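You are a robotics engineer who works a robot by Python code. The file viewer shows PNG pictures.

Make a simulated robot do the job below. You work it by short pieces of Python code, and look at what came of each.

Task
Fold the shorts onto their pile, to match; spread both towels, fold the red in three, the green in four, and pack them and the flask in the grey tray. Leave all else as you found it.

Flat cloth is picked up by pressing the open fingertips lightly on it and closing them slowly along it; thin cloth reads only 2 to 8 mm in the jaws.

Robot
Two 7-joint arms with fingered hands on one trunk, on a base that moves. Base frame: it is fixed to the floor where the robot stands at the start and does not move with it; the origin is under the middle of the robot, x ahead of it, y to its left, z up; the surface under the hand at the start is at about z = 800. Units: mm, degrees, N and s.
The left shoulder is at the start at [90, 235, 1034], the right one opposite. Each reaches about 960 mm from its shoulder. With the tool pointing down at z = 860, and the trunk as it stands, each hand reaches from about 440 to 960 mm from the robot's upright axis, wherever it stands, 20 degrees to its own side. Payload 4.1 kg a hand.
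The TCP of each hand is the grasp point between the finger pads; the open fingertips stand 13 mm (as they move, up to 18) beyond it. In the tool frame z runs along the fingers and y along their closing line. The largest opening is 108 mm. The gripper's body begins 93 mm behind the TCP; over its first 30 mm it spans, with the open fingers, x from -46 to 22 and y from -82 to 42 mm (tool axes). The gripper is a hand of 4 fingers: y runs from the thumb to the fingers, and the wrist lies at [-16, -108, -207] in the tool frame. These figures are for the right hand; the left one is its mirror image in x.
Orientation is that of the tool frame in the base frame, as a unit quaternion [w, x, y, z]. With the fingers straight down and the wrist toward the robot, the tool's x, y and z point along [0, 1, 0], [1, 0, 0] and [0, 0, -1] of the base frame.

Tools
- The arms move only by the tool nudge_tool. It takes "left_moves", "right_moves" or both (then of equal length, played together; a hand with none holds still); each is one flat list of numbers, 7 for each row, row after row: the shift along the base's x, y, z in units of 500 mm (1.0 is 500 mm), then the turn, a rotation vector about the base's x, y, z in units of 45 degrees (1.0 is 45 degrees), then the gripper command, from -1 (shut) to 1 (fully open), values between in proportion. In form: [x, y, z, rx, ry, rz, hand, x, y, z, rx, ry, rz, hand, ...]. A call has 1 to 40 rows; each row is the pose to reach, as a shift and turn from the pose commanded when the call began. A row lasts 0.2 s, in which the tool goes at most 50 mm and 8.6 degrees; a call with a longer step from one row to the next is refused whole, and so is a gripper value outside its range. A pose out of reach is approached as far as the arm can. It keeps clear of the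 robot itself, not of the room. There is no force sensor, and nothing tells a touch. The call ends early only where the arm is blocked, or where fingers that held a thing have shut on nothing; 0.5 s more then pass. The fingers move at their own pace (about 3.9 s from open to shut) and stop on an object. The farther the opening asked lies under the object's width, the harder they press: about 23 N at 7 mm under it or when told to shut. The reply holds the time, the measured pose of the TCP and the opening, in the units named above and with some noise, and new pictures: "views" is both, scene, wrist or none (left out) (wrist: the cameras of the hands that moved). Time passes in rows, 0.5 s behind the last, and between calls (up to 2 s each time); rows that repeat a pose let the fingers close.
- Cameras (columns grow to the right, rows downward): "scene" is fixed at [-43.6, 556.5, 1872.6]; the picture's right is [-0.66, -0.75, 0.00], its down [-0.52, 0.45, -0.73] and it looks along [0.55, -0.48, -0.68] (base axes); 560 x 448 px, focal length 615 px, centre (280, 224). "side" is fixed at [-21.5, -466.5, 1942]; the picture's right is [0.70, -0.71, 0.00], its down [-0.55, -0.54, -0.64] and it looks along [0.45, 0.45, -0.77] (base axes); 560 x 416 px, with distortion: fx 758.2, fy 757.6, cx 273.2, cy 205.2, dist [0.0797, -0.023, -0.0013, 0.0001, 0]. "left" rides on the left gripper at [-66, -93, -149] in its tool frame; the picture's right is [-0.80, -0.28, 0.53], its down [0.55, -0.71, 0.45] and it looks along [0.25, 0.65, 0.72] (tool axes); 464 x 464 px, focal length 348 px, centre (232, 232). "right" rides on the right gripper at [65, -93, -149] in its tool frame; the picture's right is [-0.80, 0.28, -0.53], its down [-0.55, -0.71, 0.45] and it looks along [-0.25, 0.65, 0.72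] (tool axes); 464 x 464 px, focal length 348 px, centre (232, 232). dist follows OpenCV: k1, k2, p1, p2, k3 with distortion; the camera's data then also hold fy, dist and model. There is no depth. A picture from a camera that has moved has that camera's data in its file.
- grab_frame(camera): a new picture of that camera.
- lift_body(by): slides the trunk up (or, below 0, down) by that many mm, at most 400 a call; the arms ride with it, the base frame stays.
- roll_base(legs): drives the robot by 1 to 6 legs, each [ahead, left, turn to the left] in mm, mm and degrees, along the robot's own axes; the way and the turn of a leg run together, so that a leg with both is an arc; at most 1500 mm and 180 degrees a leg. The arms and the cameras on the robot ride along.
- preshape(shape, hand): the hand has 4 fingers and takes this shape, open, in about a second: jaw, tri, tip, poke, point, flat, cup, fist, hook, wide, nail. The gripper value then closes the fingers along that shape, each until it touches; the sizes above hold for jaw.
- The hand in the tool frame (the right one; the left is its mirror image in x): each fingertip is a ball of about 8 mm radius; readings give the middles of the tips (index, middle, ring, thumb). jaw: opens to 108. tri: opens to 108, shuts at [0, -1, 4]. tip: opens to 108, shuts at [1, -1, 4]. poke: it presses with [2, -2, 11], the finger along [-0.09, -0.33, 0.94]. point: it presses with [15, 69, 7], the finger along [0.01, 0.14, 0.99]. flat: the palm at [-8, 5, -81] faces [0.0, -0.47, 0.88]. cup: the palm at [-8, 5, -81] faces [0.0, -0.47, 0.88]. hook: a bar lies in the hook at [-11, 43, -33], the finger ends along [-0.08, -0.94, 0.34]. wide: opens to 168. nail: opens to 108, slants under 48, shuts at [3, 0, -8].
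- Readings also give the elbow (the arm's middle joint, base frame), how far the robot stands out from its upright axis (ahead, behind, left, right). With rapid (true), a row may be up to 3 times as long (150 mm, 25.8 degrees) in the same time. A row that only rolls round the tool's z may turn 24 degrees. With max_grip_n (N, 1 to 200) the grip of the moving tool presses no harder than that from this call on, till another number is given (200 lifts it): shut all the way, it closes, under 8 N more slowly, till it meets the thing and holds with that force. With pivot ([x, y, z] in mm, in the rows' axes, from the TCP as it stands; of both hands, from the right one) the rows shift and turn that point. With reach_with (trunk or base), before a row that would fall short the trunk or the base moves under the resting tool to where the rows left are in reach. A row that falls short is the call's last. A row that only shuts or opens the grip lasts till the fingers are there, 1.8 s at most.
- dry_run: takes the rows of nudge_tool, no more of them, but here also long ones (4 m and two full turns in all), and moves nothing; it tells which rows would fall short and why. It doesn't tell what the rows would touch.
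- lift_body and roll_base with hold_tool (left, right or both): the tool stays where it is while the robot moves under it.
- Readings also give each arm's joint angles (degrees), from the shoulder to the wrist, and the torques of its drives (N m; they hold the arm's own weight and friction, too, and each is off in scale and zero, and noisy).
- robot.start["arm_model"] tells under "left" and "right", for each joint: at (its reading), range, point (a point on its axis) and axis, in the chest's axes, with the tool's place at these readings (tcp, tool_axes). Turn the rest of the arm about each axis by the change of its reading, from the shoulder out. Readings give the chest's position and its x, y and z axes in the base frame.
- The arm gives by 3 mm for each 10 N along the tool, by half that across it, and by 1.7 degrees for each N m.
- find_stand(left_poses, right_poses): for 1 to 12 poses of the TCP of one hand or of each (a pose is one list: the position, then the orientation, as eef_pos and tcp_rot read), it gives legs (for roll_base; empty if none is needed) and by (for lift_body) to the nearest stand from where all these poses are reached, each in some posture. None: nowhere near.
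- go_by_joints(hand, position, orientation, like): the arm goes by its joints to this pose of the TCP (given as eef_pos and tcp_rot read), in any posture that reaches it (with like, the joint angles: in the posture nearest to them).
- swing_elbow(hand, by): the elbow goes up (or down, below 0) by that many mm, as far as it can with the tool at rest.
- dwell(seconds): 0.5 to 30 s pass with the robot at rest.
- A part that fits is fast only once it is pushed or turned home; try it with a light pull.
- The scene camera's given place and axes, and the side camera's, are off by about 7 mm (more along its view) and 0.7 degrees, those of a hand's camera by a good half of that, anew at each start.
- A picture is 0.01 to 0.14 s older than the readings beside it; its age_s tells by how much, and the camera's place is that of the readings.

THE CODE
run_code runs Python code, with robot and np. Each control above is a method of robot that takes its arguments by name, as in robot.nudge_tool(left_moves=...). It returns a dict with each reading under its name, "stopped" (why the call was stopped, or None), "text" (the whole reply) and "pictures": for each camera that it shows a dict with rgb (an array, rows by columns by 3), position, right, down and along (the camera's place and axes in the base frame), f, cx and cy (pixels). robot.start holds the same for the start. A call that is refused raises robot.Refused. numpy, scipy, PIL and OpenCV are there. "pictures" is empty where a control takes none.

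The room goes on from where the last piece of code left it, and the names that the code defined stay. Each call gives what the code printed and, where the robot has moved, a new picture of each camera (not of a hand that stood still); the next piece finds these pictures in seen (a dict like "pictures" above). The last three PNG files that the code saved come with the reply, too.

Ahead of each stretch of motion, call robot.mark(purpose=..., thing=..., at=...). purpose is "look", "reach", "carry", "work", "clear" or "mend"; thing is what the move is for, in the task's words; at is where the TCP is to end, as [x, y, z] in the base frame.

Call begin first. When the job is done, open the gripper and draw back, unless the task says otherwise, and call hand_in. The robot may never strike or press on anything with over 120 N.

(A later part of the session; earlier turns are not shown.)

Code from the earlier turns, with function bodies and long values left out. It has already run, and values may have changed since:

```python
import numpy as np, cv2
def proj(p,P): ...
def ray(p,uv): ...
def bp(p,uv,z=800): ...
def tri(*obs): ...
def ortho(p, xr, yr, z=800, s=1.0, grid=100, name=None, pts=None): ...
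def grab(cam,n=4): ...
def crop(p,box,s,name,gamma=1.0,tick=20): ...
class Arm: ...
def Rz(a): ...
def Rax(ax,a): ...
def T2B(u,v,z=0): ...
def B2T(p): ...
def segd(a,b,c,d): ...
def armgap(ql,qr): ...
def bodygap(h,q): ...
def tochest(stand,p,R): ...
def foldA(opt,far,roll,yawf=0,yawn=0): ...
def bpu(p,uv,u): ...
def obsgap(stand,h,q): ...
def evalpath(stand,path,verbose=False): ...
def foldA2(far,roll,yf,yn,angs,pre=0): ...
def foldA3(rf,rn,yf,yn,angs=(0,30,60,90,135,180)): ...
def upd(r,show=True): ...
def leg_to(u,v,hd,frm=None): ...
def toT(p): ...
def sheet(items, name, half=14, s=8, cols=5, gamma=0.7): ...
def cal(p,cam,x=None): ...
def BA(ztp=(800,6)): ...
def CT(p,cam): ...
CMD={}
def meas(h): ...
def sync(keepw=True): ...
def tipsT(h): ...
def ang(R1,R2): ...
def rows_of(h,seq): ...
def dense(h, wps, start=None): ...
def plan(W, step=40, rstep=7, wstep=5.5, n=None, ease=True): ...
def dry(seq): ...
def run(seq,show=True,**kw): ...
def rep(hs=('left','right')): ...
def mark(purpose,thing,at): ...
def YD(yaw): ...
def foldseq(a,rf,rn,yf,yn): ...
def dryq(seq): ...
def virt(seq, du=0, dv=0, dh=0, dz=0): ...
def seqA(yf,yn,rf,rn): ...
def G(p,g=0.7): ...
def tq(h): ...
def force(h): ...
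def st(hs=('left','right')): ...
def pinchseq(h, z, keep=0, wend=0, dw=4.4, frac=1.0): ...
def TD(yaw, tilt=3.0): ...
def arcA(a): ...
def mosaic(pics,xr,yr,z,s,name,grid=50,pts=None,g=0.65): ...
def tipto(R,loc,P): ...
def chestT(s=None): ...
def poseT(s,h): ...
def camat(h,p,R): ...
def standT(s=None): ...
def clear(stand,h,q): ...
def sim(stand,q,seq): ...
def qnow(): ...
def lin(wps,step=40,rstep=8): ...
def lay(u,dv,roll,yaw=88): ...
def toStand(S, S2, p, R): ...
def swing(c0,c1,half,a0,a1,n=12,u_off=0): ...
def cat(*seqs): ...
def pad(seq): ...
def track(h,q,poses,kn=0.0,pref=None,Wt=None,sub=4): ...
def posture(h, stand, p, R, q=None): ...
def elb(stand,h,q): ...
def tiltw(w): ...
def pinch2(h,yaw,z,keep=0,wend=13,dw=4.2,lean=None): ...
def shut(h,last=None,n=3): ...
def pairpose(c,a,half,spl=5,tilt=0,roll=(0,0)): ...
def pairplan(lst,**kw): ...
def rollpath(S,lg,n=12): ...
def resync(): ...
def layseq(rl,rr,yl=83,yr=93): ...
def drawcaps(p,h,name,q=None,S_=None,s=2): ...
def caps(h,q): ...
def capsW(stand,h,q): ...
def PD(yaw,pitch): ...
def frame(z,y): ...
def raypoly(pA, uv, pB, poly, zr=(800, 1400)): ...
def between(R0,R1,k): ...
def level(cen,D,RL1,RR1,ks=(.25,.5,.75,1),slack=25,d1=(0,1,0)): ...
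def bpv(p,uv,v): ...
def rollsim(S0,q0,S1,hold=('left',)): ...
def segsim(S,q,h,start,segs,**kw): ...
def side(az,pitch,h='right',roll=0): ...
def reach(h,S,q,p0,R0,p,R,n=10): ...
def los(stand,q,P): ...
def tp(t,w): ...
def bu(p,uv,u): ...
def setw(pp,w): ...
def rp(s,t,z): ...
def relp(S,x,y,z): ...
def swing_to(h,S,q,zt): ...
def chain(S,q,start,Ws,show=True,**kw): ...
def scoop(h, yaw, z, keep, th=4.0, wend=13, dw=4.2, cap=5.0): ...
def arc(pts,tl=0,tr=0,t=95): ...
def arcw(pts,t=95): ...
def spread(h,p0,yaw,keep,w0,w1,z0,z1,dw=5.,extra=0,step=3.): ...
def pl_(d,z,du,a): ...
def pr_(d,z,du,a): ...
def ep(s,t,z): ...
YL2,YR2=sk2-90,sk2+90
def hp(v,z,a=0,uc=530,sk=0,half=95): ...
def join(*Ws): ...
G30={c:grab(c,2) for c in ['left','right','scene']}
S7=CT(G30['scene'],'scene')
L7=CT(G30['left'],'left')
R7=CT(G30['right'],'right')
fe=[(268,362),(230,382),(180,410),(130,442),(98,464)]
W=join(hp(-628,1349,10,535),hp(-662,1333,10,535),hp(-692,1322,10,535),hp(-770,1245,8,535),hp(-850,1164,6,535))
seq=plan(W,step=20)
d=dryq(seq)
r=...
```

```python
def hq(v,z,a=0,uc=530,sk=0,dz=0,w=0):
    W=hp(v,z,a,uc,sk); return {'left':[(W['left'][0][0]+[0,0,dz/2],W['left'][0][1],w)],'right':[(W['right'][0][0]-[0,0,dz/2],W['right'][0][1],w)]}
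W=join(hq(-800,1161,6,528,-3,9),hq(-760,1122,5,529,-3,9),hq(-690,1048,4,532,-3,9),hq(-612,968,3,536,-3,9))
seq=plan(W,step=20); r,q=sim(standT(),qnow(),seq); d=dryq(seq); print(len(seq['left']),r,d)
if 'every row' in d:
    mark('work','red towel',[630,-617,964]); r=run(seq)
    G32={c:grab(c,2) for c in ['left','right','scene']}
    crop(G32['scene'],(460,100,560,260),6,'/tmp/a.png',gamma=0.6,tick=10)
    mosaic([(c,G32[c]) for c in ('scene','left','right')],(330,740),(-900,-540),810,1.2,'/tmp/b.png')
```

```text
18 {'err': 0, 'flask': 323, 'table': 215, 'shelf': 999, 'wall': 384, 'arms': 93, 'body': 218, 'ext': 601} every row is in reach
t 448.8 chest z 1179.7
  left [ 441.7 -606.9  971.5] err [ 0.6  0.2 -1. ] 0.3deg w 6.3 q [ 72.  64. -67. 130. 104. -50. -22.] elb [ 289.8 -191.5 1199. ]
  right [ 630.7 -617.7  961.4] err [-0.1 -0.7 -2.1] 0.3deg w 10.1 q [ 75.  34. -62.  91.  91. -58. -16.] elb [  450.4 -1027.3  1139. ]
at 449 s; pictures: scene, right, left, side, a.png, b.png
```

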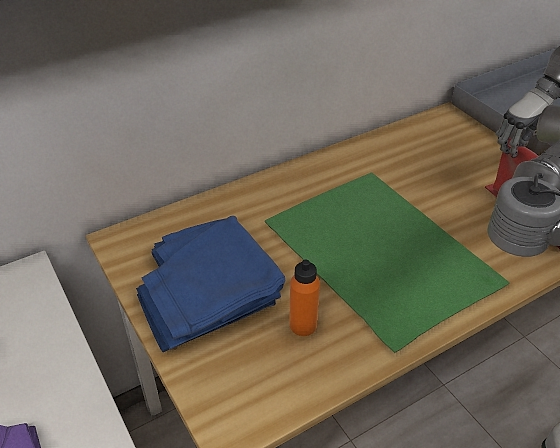

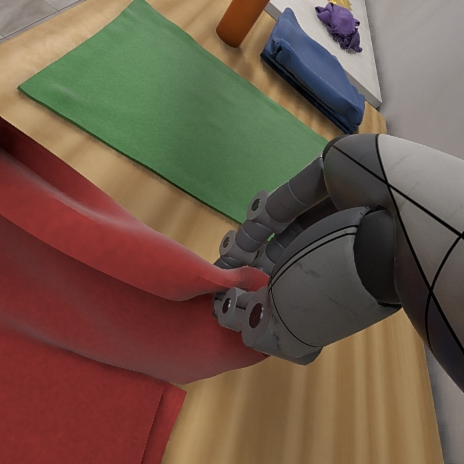

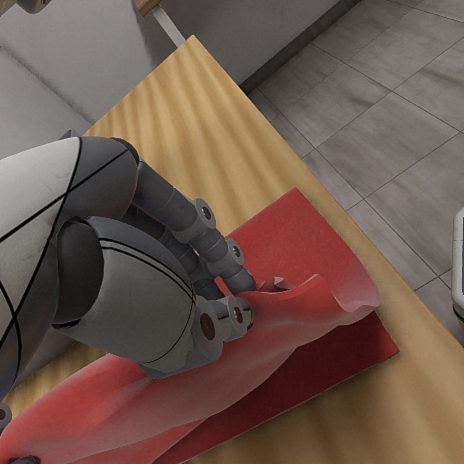

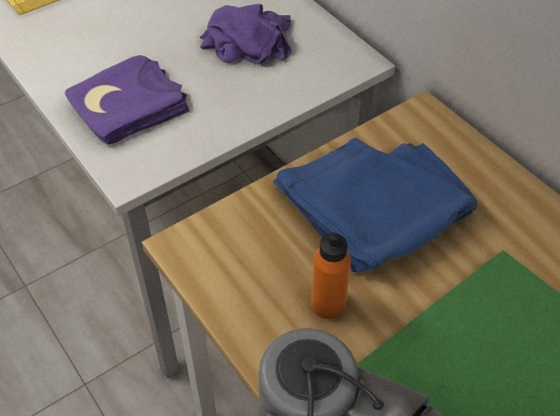

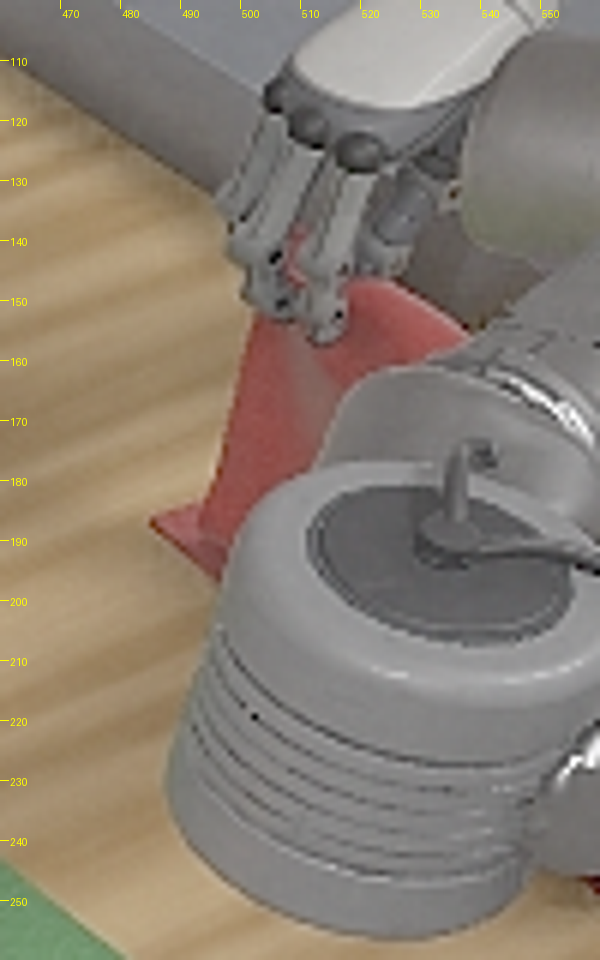

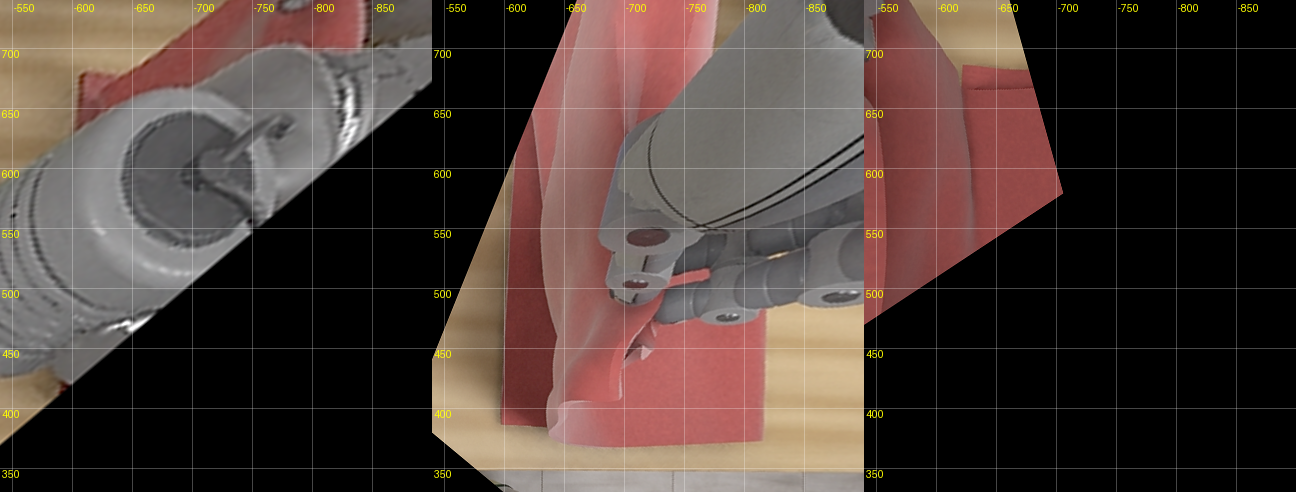

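```python
W=join(hq(-700,1058,4,534,-3,14),hq(-785,1160,6,531,-3,20))
s1=plan(W,step=28); save={h:list(CMD[h]) for h in CMD}
for h in CMD: CMD[h]=list(s1[h][-1])
s2=plan(join(hq(-745,1118,5,534,-3,20),hq(-680,1046,4,539,-3,17),hq(-604,966,3,543,-3,13)),step=22); CMD.update(save)
seq=cat(s1,s2); d=dryq(seq); print(len(seq['left']),d)
if 'every row' in d:
    mark('work','red towel',[638,-609,960]); r=run(seq)
    G32={c:grab(c,2) for c in ['left','right','scene']}
    mosaic([(c,G32[c]) for c in ('scene','left','right')],(330,740),(-900,-540),810,1.2,'/tmp/b.png')
```

```text
25 every row is in reach
t 454.6 chest z 1180.4
  left [ 448.5 -598.6  971. ] err [ 0.4  0.4 -1.5] 0.3deg w 6.3 q [ 70.  64. -65. 129. 105. -52. -24.] elb [ 286.4 -189.  1194. ]
  right [ 638.1 -609.7  957. ] err [ 0.2 -0.7 -2.5] 0.3deg w 10.1 q [ 75.  32. -62.  88.  91. -58. -17.] elb [  451.5 -1016.   1138. ]
at 455 s; pictures: scene, right, left, side, b.png
```

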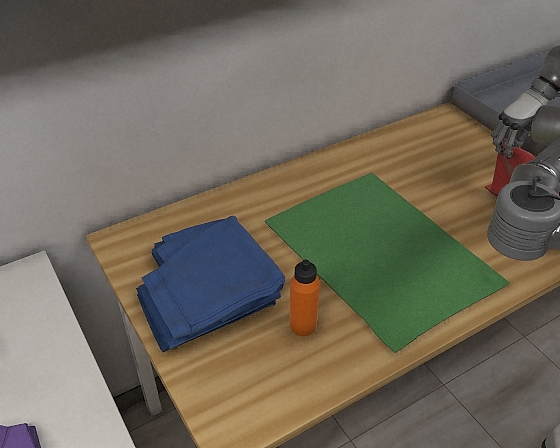

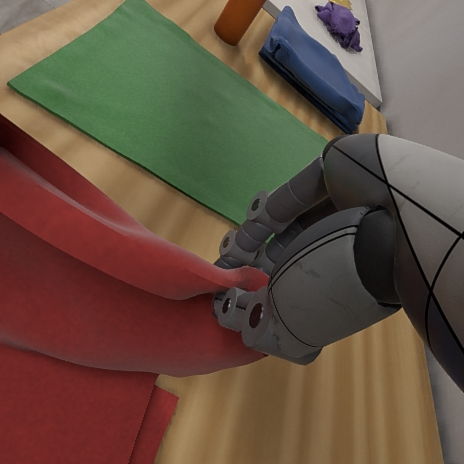

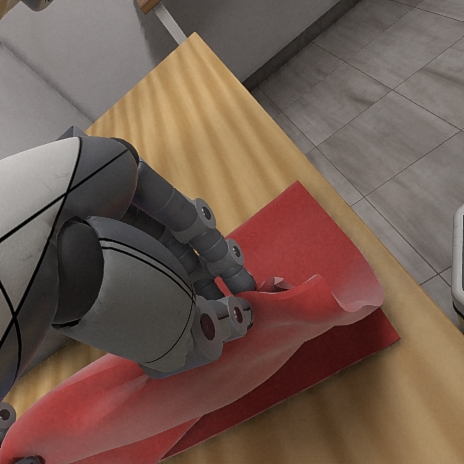

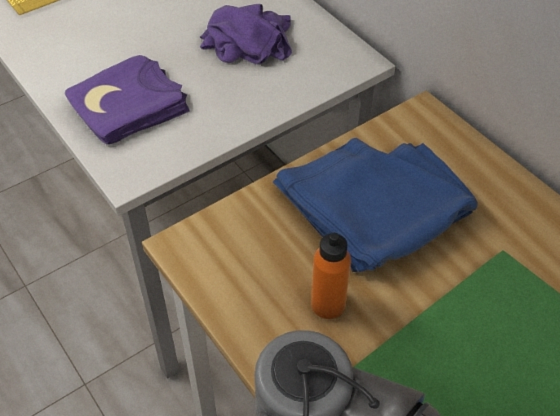

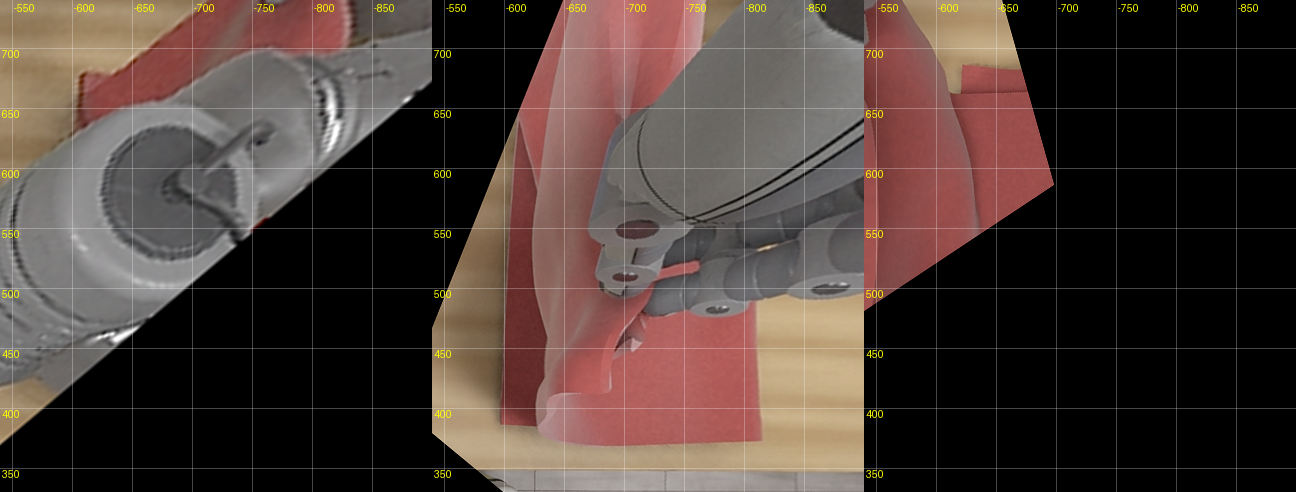

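```python
W=join(hq(-700,1062,4,546,-3,8),hq(-790,1168,6,544,-3,4))
s1=plan(W,step=28); save={h:list(CMD[h]) for h in CMD}
for h in CMD: CMD[h]=list(s1[h][-1])
s2=plan(join(hq(-745,1122,5,544,-3,4),hq(-685,1056,4,544,-3,4)),step=22); CMD.update(save)
seq=cat(s1,s2); d=dryq(seq); print(len(seq['left']),d)
if 'every row' in d:
    mark('mend','red towel',[639,-690,1054]); r=run(seq)
    G32={c:grab(c,2) for c in ['left','right','scene']}
    mosaic([(c,G32[c]) for c in ('scene','left','right')],(330,740),(-900,-540),810,1.2,'/tmp/b.png')
```

```text
19 every row is in reach
t 459.3 chest z 1180.3
  left [ 449.6 -680.6 1057.1] err [ 0.5 -0.6 -0.9] 0.4deg w 6.3 q [ 82.  56. -62. 127. 107. -54. -12.] elb [ 337.1 -242.1 1233. ]
  right [ 639.1 -691.4 1051.7] err [ 0.2 -1.4 -2.3] 0.5deg w 10.1 q [ 78.  44. -55.  94. 101. -65. -19.] elb [  438.8 -1083.1  1187. ]
at 461 s; pictures: scene, right, left, side, b.png
```

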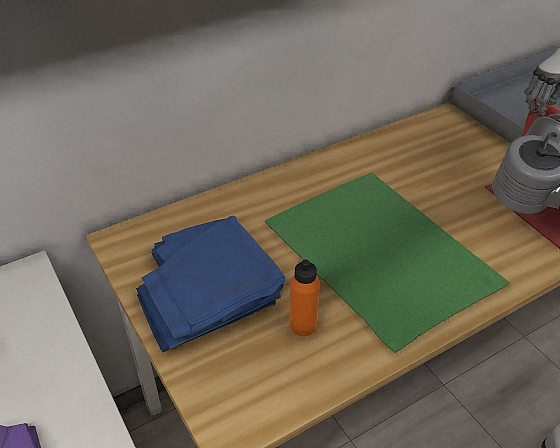

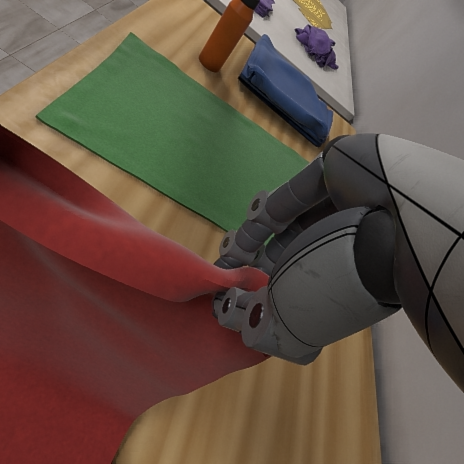

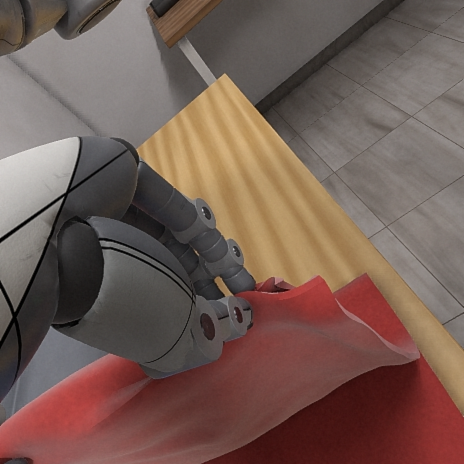

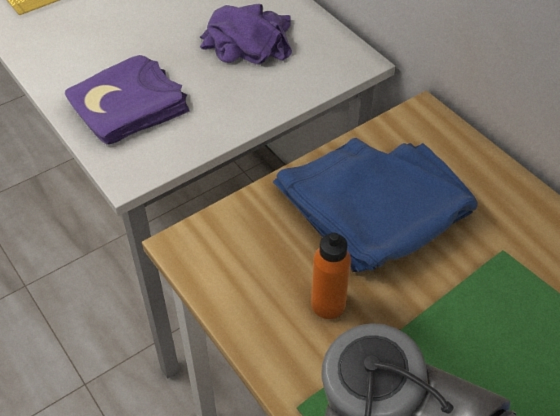

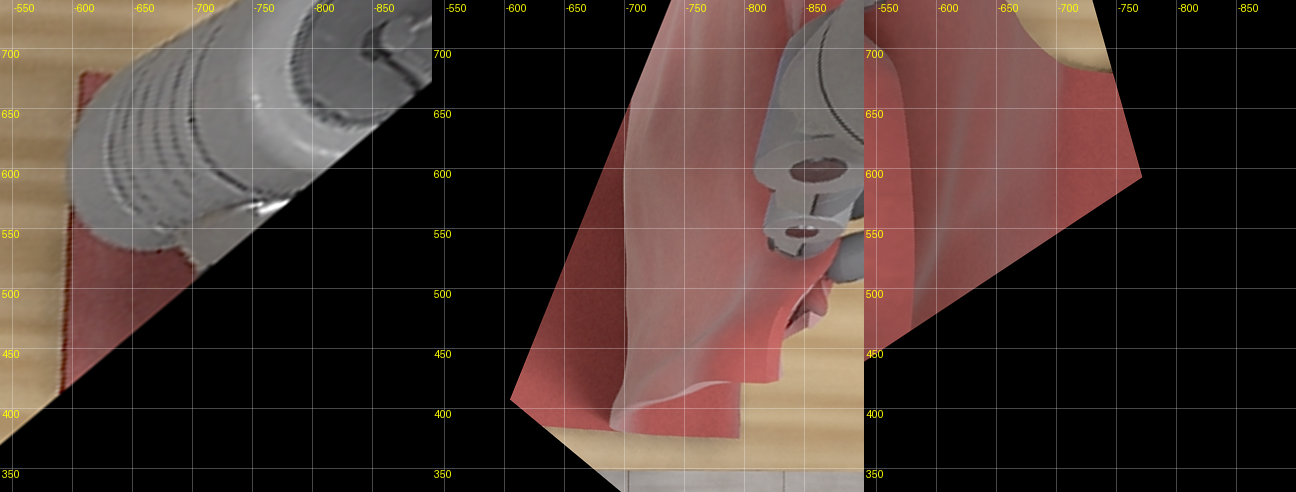

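```python
s1=plan(join(hq(-640,1008,4,541,-3,3),hq(-598,970,3,540,-3,2)),step=20); save={h:list(CMD[h]) for h in CMD}
for h in CMD: CMD[h]=list(s1[h][-1])
s2=plan(join(hq(-625,955,3,537,-3,1),hq(-680,897,3,534,-3,0),hq(-725,848,3,532,-3,0),hq(-740,836,3,531,-3,0)),step=18); CMD.update(save)
seq=cat(s1,s2); d=dryq(seq); print(len(seq['left']),d)
if 'every row' in d:
    mark('work','red towel',[626,-745,836]); r=run(seq)
    G33={c:grab(c,2) for c in ['left','right','scene']}
    mosaic([(c,G33[c]) for c in ('scene','left','right')],(330,740),(-900,-540),813,1.2,'/tmp/b.png')
```

```text
20 every row is in reach
t 466.1 chest z 1179.8
  left [ 435.8 -735.3  835.3] err [-0.3 -0.3 -0.7] 0.3deg w 6.3 q [ 63.  41. -78. 122.  72. -46.  -6.] elb [ 351.7 -291.4 1078. ]
  right [ 625.7 -746.3  833.5] err [-0.2 -1.3 -2.5] 0.1deg w 10.1 q [ 60.  44. -63.  95.  92. -52. -30.] elb [  402.5 -1119.8  1077. ]
at 466 s; pictures: scene, right, left, side, b.png
```

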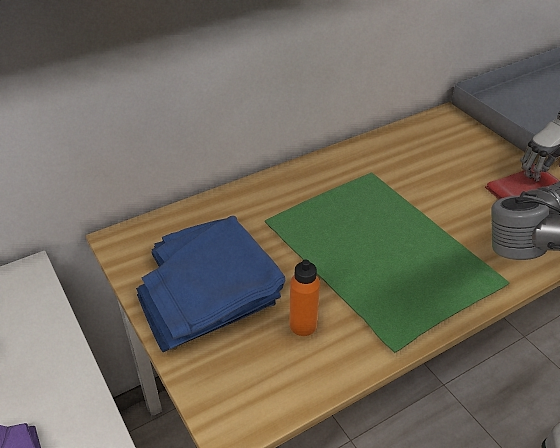

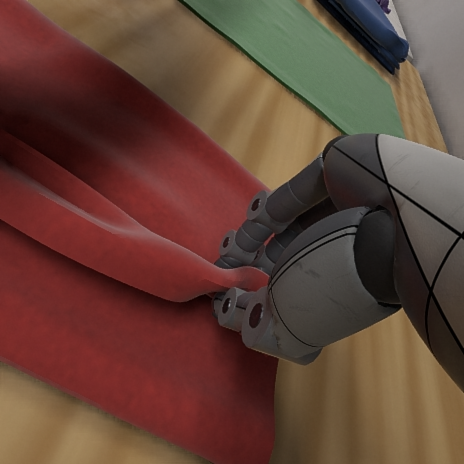

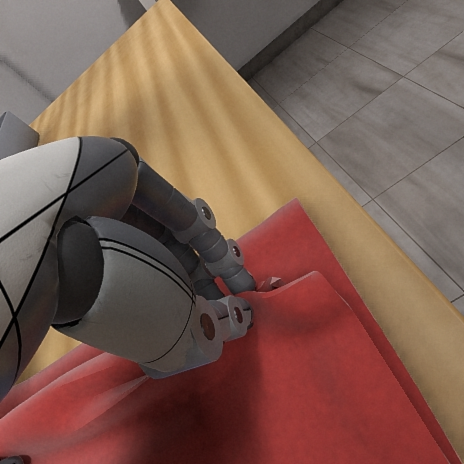

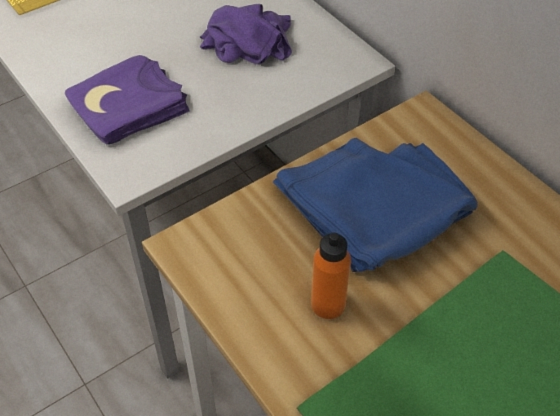

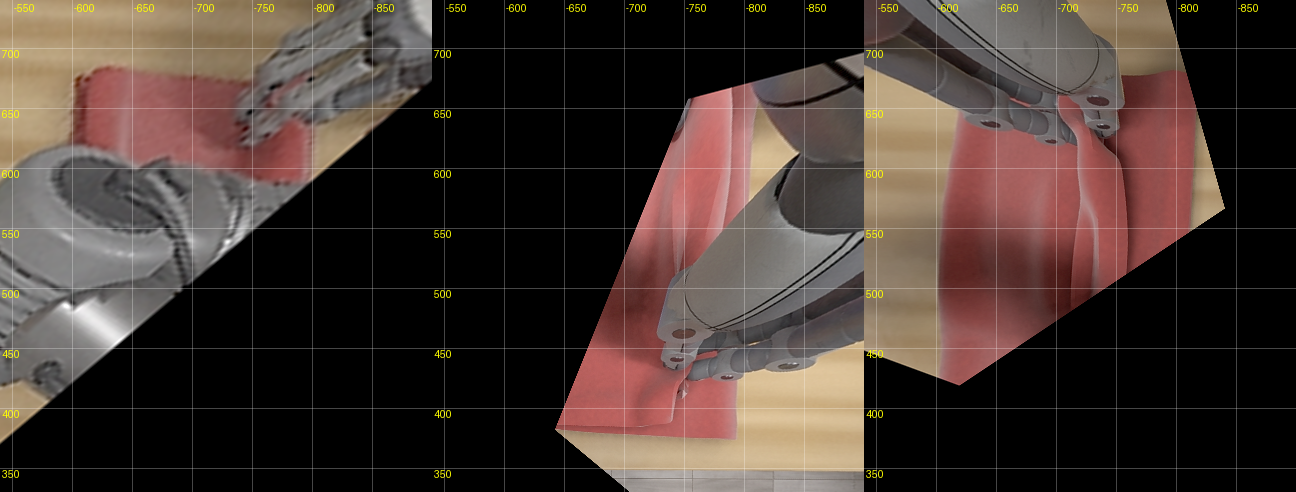

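```python
def hr(v,z,aL,aR,uc=530,sk=-3,w=0,half=95):
    d=Rz(sk)@np.array([half,0,0]); c=np.array([uc,v,z],float)
    return {'left':[(c-d,TD(sk-90,aL),w)],'right':[(c+d+[0,0,1.5],TD(sk+90,aR),w)]}
s1=plan(join(hr(-746,839,16,-12),hr(-749,831,26,-22,529)),step=10,rstep=5)
s2=join(*[hr(-749,830,26,-22,529,w=w) for w in (12,19,26)],hr(-750,832,24,-20,529,w=33),hr(-751,836,20,-16,529,w=40),hr(-751,843,16,-12,529,w=47),hr(-750,856,12,-8,529,w=53),hr(-746,878,8,-4,529,w=58),hr(-738,905,4,0,529,w=63),hr(-725,935,2,2,529,w=68))
seq=cat(s1,s2); print(dryq(seq),sim(standT(),qnow(),seq)[0])
mark('work','red towel',s1['right'][-1][0]); r=run(s1,show=False)
mark('clear','red towel',s2['right'][-1][0]); r=run(s2)
G34={c:grab(c,2) for c in ['left','right','scene']}
mosaic([(c,G34[c]) for c in ('scene','left','right')],(330,740),(-900,-540),813,1.2,'/tmp/b.png')
```

```text
every row is in reach {'err': 0, 'flask': 317, 'table': 73, 'shelf': 999, 'wall': 388, 'arms': 95, 'body': 234, 'ext': 600}
t 472.0 chest z 1180.4
  left [ 434.  -719.9  933.6] err [-0.2  0.1 -1.4] 0.6deg w 66.6 q [ 74.  47. -74. 128.  84. -48.  -4.] elb [ 359.8 -273.7 1159. ]
  right [ 624.1 -731.2  933.9] err [ 0.2 -1.3 -2.6] 0.2deg w 66.8 q [ 68.  47. -60.  99.  95. -58. -22.] elb [  418.4 -1118.1  1133. ]
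at 472 s; pictures: scene, right, left, side, b.png
```

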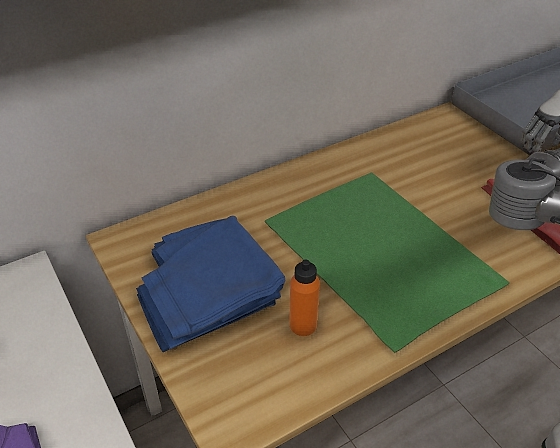

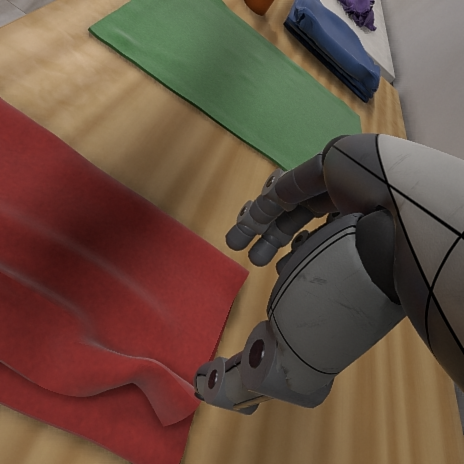

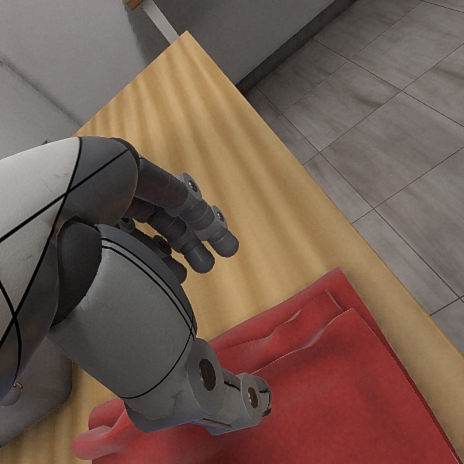

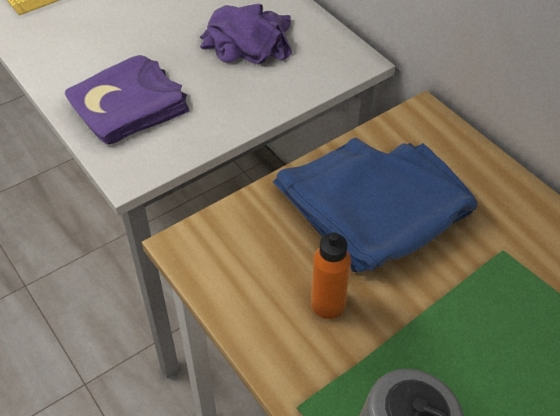

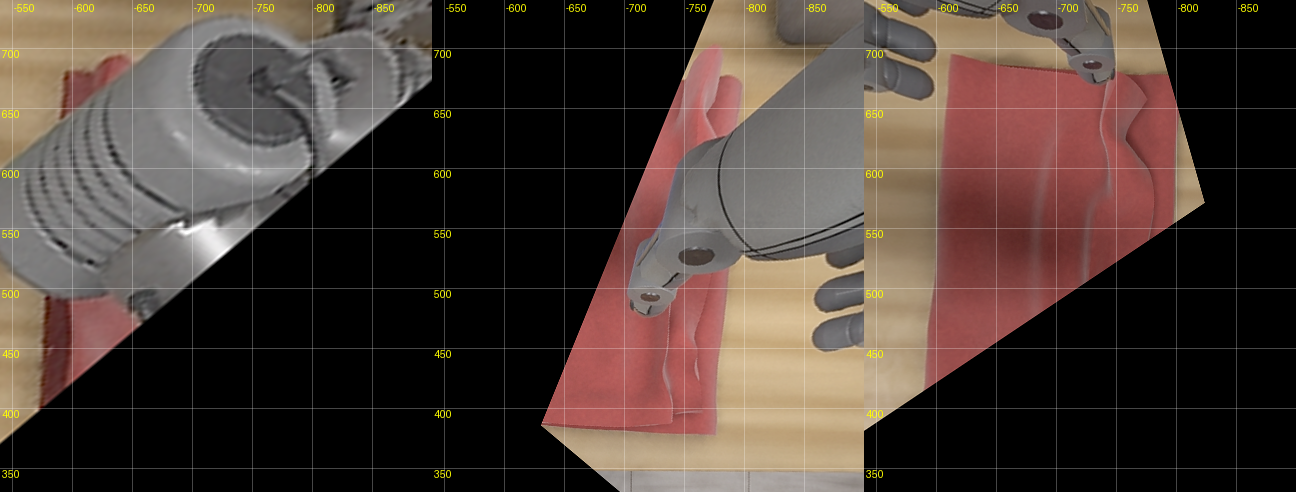

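```python
crop(G34['right'],(0,230,260,464),3.6,'/tmp/a.png',gamma=0.55); crop(G34['left'],(200,240,440,464),3.8,'/tmp/b.png',gamma=0.55); crop(G34['left'],(50,370,200,464),5,'/tmp/c.png',gamma=0.55)
```

```text
at 472 s; pictures: a.png, b.png, c.png
```

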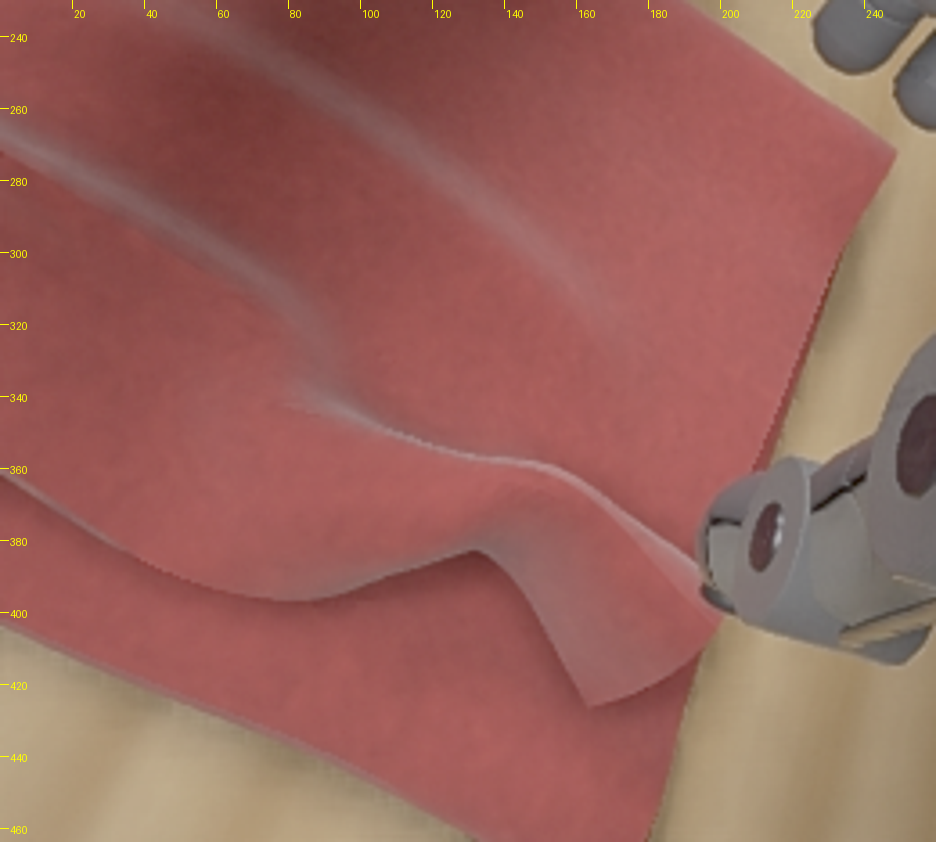

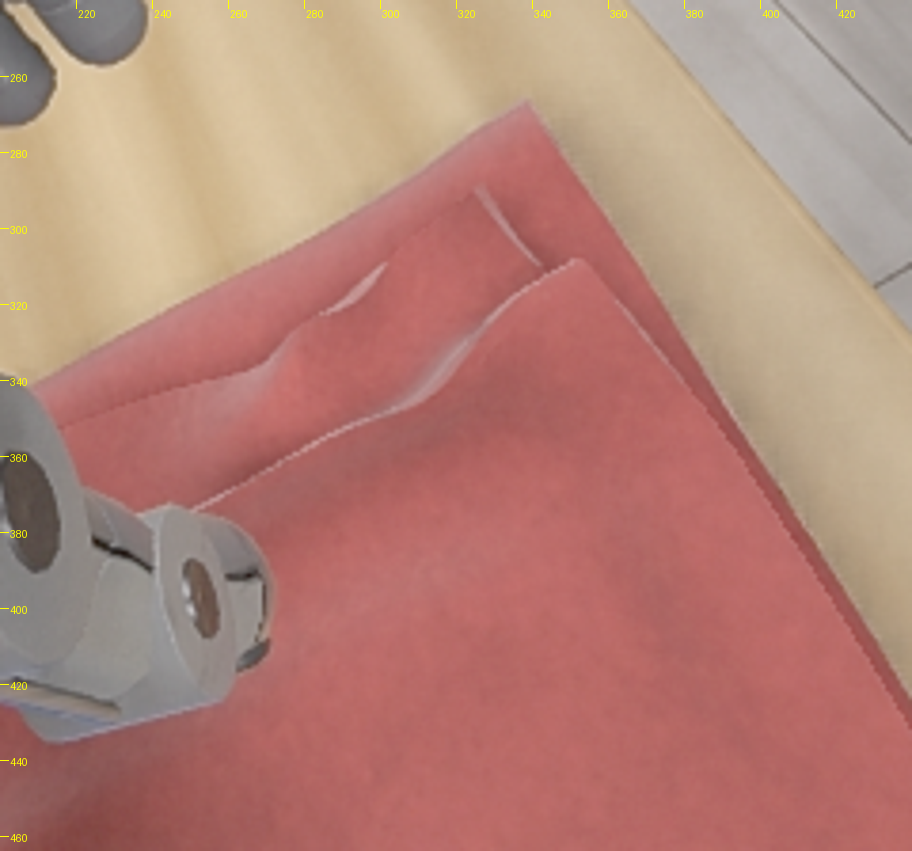

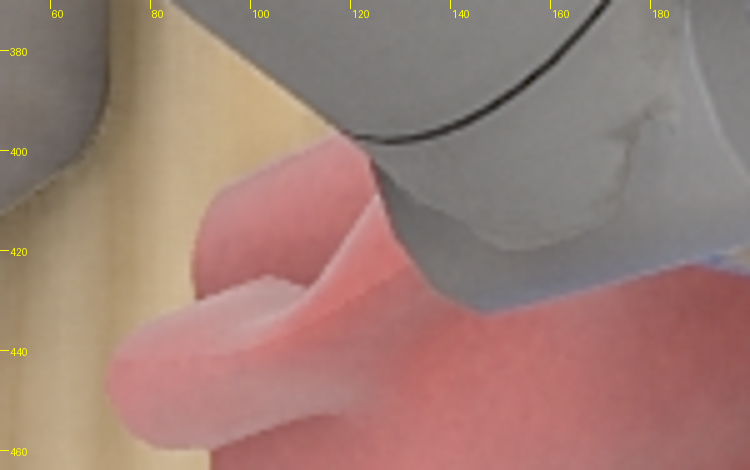

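```python
S0=standT(); sg=2.4; GC=np.array([640.5,-223.2,0])
def PP(c,a,half,tilt,w,spl=3):
    l,r_=pairpose(c,a,half,spl,tilt); return {'left':[(l[0],l[1],w)],'right':[(r_[0],r_[1],w)]}
for S1 in [(-50,-330,2.4,S0[3]),(-50,-380,2.4,S0[3])]:
    stt={h:list(toStand(S0,S1,*CMD[h][:2]))+[68] for h in CMD}; print(S1,stt['left'][0],stt['right'][0])
    Ws=[join({'left':[([520,-200,960],TD(-45,3),80)],'right':[([660,-350,950],TD(48,3),80)]},PP(GC+[0,0,880],sg,112,1.5,90)),PP(GC+[0,0,813],sg,112,1.5,90),
        join(PP(GC+[0,0,900],sg,112,3,0),PP([655,-270,1020],sg,112,10,0),PP([680,-320,1070],0,112,15,0)),PP([450,-320,830],0,112,10,0),
        join(PP([450,-320,900],0,112,3,60),{'left':[([458,-320,880],TD(-90,1.5),90)],'right':[([608,-320,880],TD(90,1.5),90)]}),hq(-320,815,1.5,533)]
    q,o=chain(S1,qnow(),stt,Ws)
```

```text
(-50, -330, 2.4, 1180.4) [ 414.7 -345.5  935. ] [ 603.9 -362.7  936.5]
     15 {'err': 0, 'table': 132, 'arms': 60, 'body': 236, 'flask': 109, 'ext': 571} [([57, 53, -67, 109, 36, -68, 71], [298, 164, 1089]), ([62, 33, -68, 101, 32, -80, 77], [391, -671, 1055])]
     2 {'err': 0, 'table': 65, 'arms': 60, 'body': 320, 'flask': 92, 'ext': 553} [([52, 50, -70, 103, 30, -63, 72], [291, 154, 1051]), ([57, 31, -72, 96, 26, -74, 78], [377, -665, 1021])]
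     23 {'err': 0, 'table': 65, 'arms': 60, 'body': 320, 'flask': 92, 'ext': 553} [([72, 46, -61, 109, 37, -79, 72], [359, 104, 1157]), ([68, 49, -57, 113, 35, -83, 73], [380, -750, 1142])]
     10 {'err': 0, 'table': 82, 'arms': 62, 'body': 140, 'flask': 144, 'ext': 490} [([43, 46, -80, 134, 1, -89, 90], [256, 149, 993]), ([39, 47, -77, 136, -1, -93, 91], [276, -790, 980])]
     25 {'err': 0, 'table': 56, 'arms': 49, 'body': 140, 'flask': 148, 'ext': 599} [([72, 47, -81, 120, 81, -42, -6], [355, 110, 1148]), ([60, 34, -52, 90, 87, -66, -30], [388, -682, 1057])]
     18 {'err': 0, 'table': 67, 'arms': 68, 'body': 252, 'flask': 127, 'ext': 633} [([63, 45, -82, 120, 71, -42, -5], [341, 110, 1090]), ([58, 30, -54, 80, 86, -64, -39], [384, -658, 1031])]
(-50, -380, 2.4, 1180.4) [ 414.7 -395.5  935. ] [ 603.9 -412.7  936.5]
     15 {'err': 0, 'table': 132, 'arms': 60, 'body': 238, 'flask': 109, 'ext': 576} [([55, 59, -66, 108, 38, -64, 68], [275, 141, 1101]), ([65, 27, -70, 96, 32, -81, 79], [403, -676, 1057])]
     2 {'err': 0, 'table': 65, 'arms': 60, 'body': 304, 'flask': 93, 'ext': 572} [([50, 55, -68, 103, 32, -59, 69], [269, 130, 1062]), ([60, 25, -74, 91, 26, -75, 80], [389, -670, 1023])]
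     23 {'err': 0, 'table': 65, 'arms': 60, 'body': 303, 'flask': 93, 'ext': 572} [([70, 52, -60, 111, 38, -75, 70], [335, 90, 1161]), ([71, 43, -60, 110, 34, -86, 75], [401, -759, 1143])]
     10 {'err': 0, 'table': 82, 'arms': 62, 'body': 125, 'flask': 164, 'ext': 487} [([38, 54, -75, 136, 1, -83, 87], [217, 141, 1006]), ([44, 40, -81, 133, 1, -98, 95], [312, -791, 975])]
     25 {'err': 0, 'table': 70, 'arms': 49, 'body': 126, 'flask': 148, 'ext': 610} [([50, 45, -53, 122, 80, -66, -16], [298, 85, 1034]), ([74, 35, -73, 87, 98, -50, -28], [418, -704, 1133])]
     18 {'err': 0, 'table': 67, 'arms': 68, 'body': 267, 'flask': 148, 'ext': 644} [([43, 44, -57, 121, 73, -62, -19], [273, 85, 997]), ([68, 29, -70, 77, 96, -51, -37], [412, -679, 1085])]
at 472 s; pictures: none, as the robot has not moved
```

```python
mark('reach','green towel',GC+[0,0,880])
r=robot.roll_base(legs=[leg_to(-60,-355,2.4)]); upd(r,False); print(r['stopped']); sync(); print(standT())
seq=plan(join({'left':[([520,-215,955],TD(-45,3),80)],'right':[([660,-365,945],TD(48,3),80)]},PP(GC+[0,0,865],sg,114,1.5,90)),step=38,rstep=7.5)
r,q=sim(standT(),qnow(),seq); d=dryq(seq); print(len(seq['left']),r,d)
if 'every row' in d and r['flask']>60 and r['arms']>40:
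    r=run(seq)
    G35={c:grab(c,2) for c in ['left','right','scene','side']}
    mosaic([(c,G35[c]) for c in ('scene','left','right')],(350,950),(-460,10),805,0.95,'/tmp/b.png')
```

```text
None
(np.float64(-62.23023188004279), np.float64(-375.8770121198636), 3.000000000000001, 1180.5)
14 {'err': 0, 'flask': 101, 'table': 117, 'shelf': 999, 'wall': 363, 'arms': 64, 'body': 241, 'ext': 581} every row is in reach
t 478.3 chest z 1181.0
  left [ 635.7 -107.4  865. ] err [ 0.   1.9 -0. ] 0.2deg w 89.2 q [ 55.  56. -67. 106.  37. -62.  67.] elb [ 265.2  139.2 1092. ]
  right [ 645.1 -335.4  864.9] err [-0.2  1.7 -0.1] 0.1deg w 90.3 q [ 63.  27. -69.  95.  30. -80.  78.] elb [ 389.3 -673.6 1047. ]
at 478 s; pictures: scene, right, left, side, b.png
```

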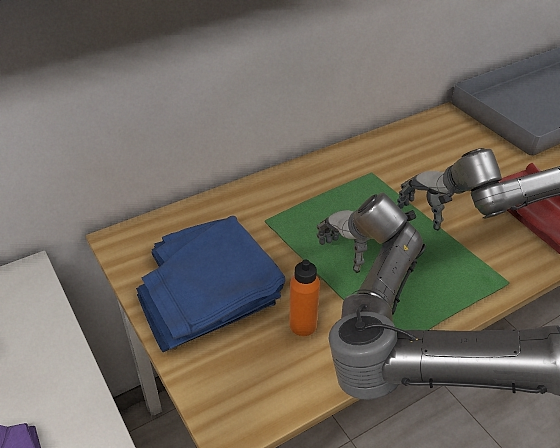

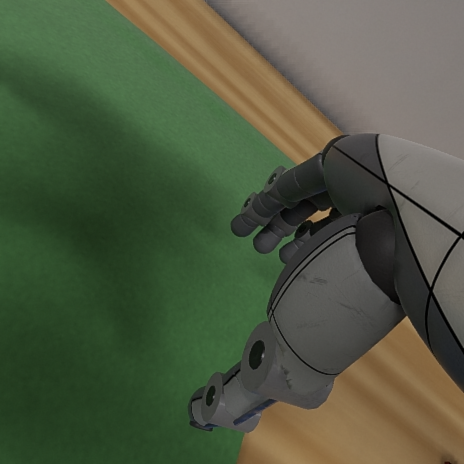

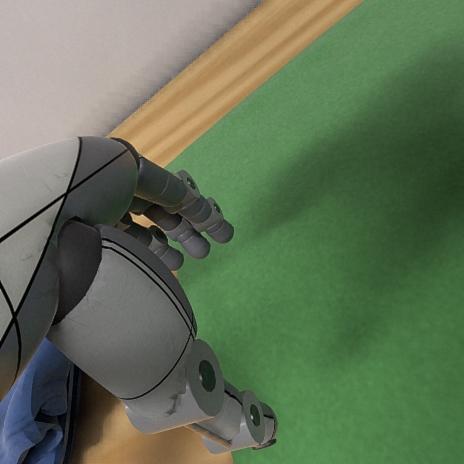

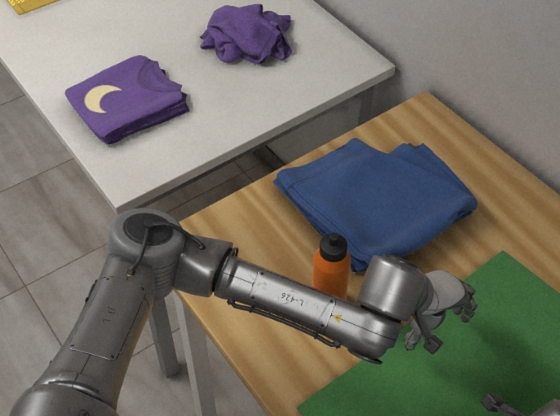

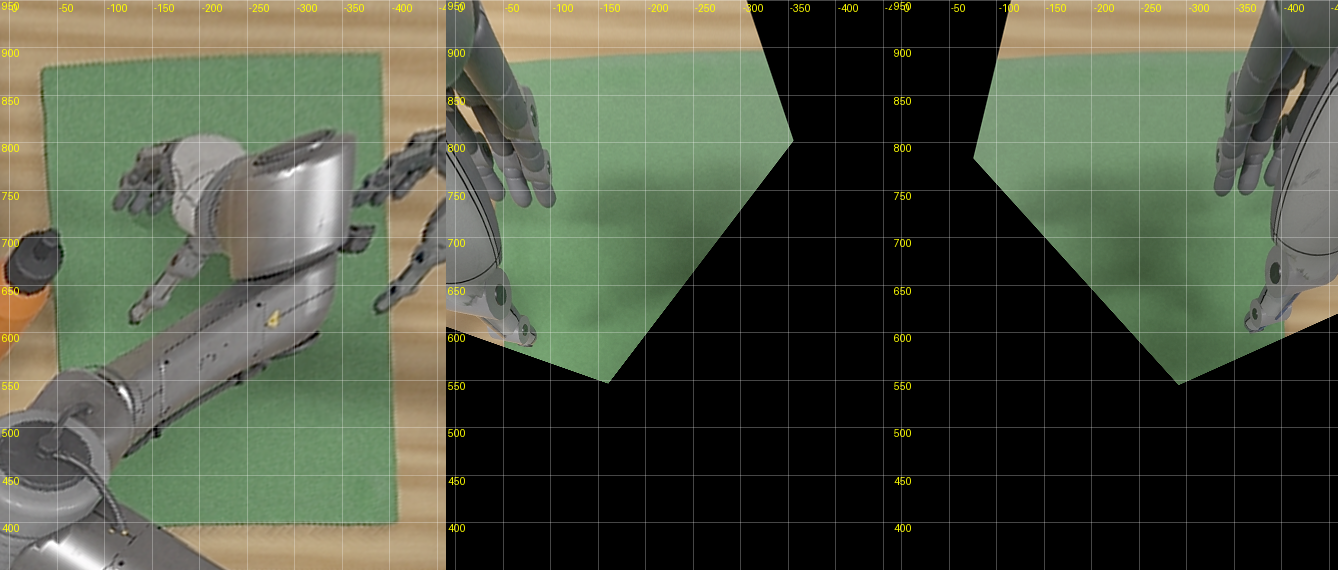

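```python
c=GC+[2.5,-1,0]
seq=plan(PP(c+[0,0,824],sg,114,1.5,90),step=22); seq=cat(seq,join(PP(c+[0,0,817],sg,114,1.5,90),PP(c+[0,0,813],sg,114,1.5,90)))
mark('reach','green towel',c+[0,0,813]); r=run(seq,show=False); st()
e={h:(meas(h)[0]-CMD[h][0])[2] for h in CMD}
if all(0.5<v<5.5 for v in e.values()):
    a=pinch2('left',sg-3,813+e['left']-2.8); b=pinch2('right',sg+3,813+e['right']-2.8)
    a+=shut('left',a[-1]); b+=shut('right',b[-1])
    r=run({'left':a,'right':b},show=False); st()
G36={c:grab(c,1) for c in ['left','right','scene']}
mosaic([(c,G36[c]) for c in ('scene',)],(350,950),(-460,10),805,1.2,'/tmp/b.png')
```

```text
left cmd z 813.0 err [0.4 1.  1.8] w 89.2 tipz [4.0, 4.1, 1.4, 3.4] F [-5.8  4.2 28.4]
  right cmd z 813.0 err [-0.1  1.6  2.3] w 90.3 tipz [5.2, 4.3, -0.2, 3.2] F [-2.8 -3.6 34. ]
  left cmd z 810.5 err [0.6 0.5 3.9] w 11.8 tipz [4.5, 3.2, 0.6, 0.8] F [-6.6  5.  25.8]
  right cmd z 811.0 err [0.2 1.8 2.5] w 15.1 tipz [3.1, 4.0, 1.3, 0.6] F [-2.5 -3.9 30.4]
at 485 s; pictures: scene, right, left, side, b.png
```

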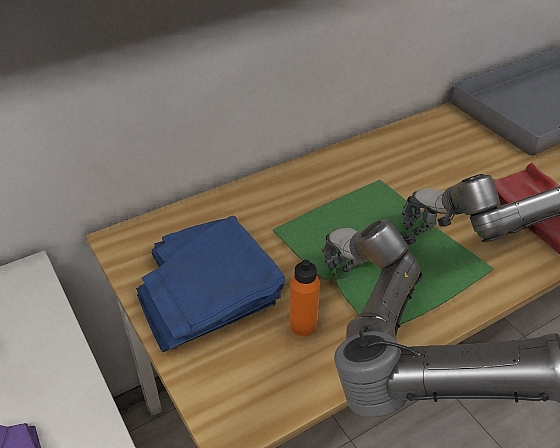

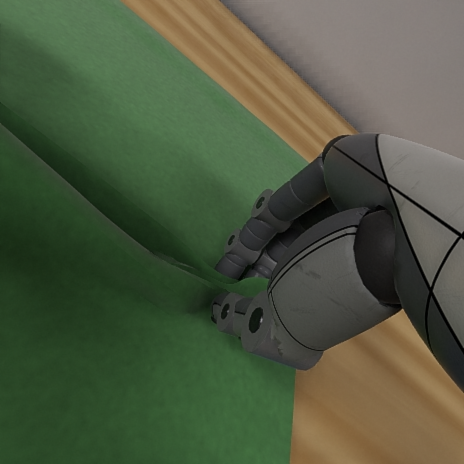

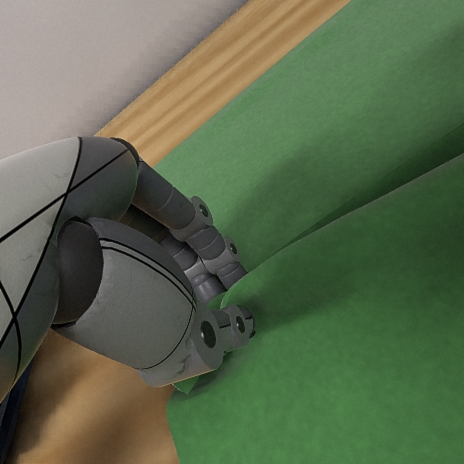

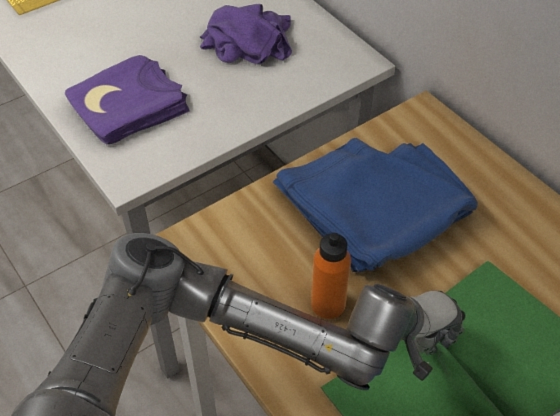

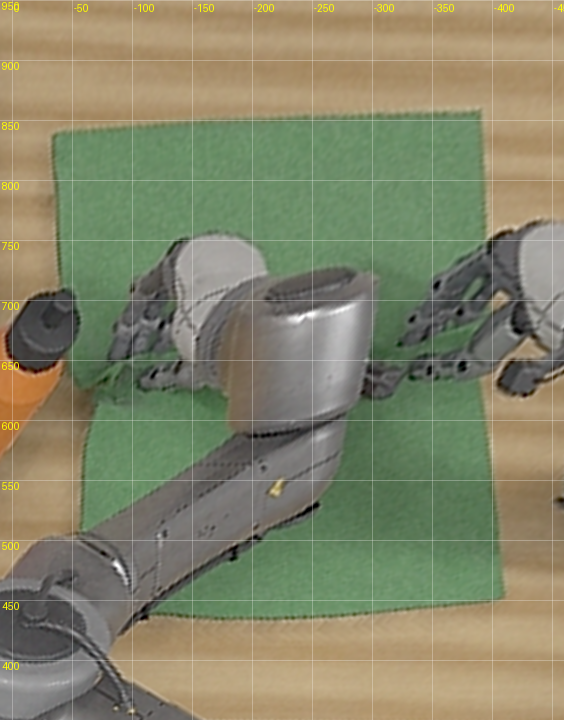

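```python
W=join(PP(c+[0,0,850],sg,114,6,0),PP(c+[3,-3,960],sg,115,8,0),PP([662,-255,1040],1.5,115,12,0),PP([712,-315,1048],0,115,15,0))
seq=plan(W,step=28); r,q=sim(standT(),qnow(),seq); d=dryq(seq); print(len(seq['left']),r,d)
if 'every row' in d and r['flask']>60:
    mark('work','green towel',[712,-430,1048]); r=run(seq)
    for i in range(4): robot.grab_frame(camera='scene')
    G37={c_:grab(c_,1) for c_ in ['left','right','scene']}
    crop(G37['scene'],(320,90,500,270),5,'/tmp/a.png',gamma=0.6,tick=10)
```

```text
13 {'err': 0, 'flask': 91, 'table': 76, 'shelf': 999, 'wall': 337, 'arms': 65, 'body': 307, 'ext': 565} every row is in reach
t 488.1 chest z 1180.4
  left [ 712.1 -199.7 1048.8] err [0.1 0.3 0.8] 0.2deg w 10.1 q [ 72.  49. -64. 102.  38. -69.  68.] elb [ 333.1   80.9 1160. ]
  right [ 712.5 -429.8 1048.7] err [0.5 0.2 0.7] 0.4deg w 12.4 q [ 70.  41. -59. 102.  32. -81.  72.] elb [ 394.3 -743.7 1132. ]
at 491 s; pictures: scene, right, left, side, a.png
```

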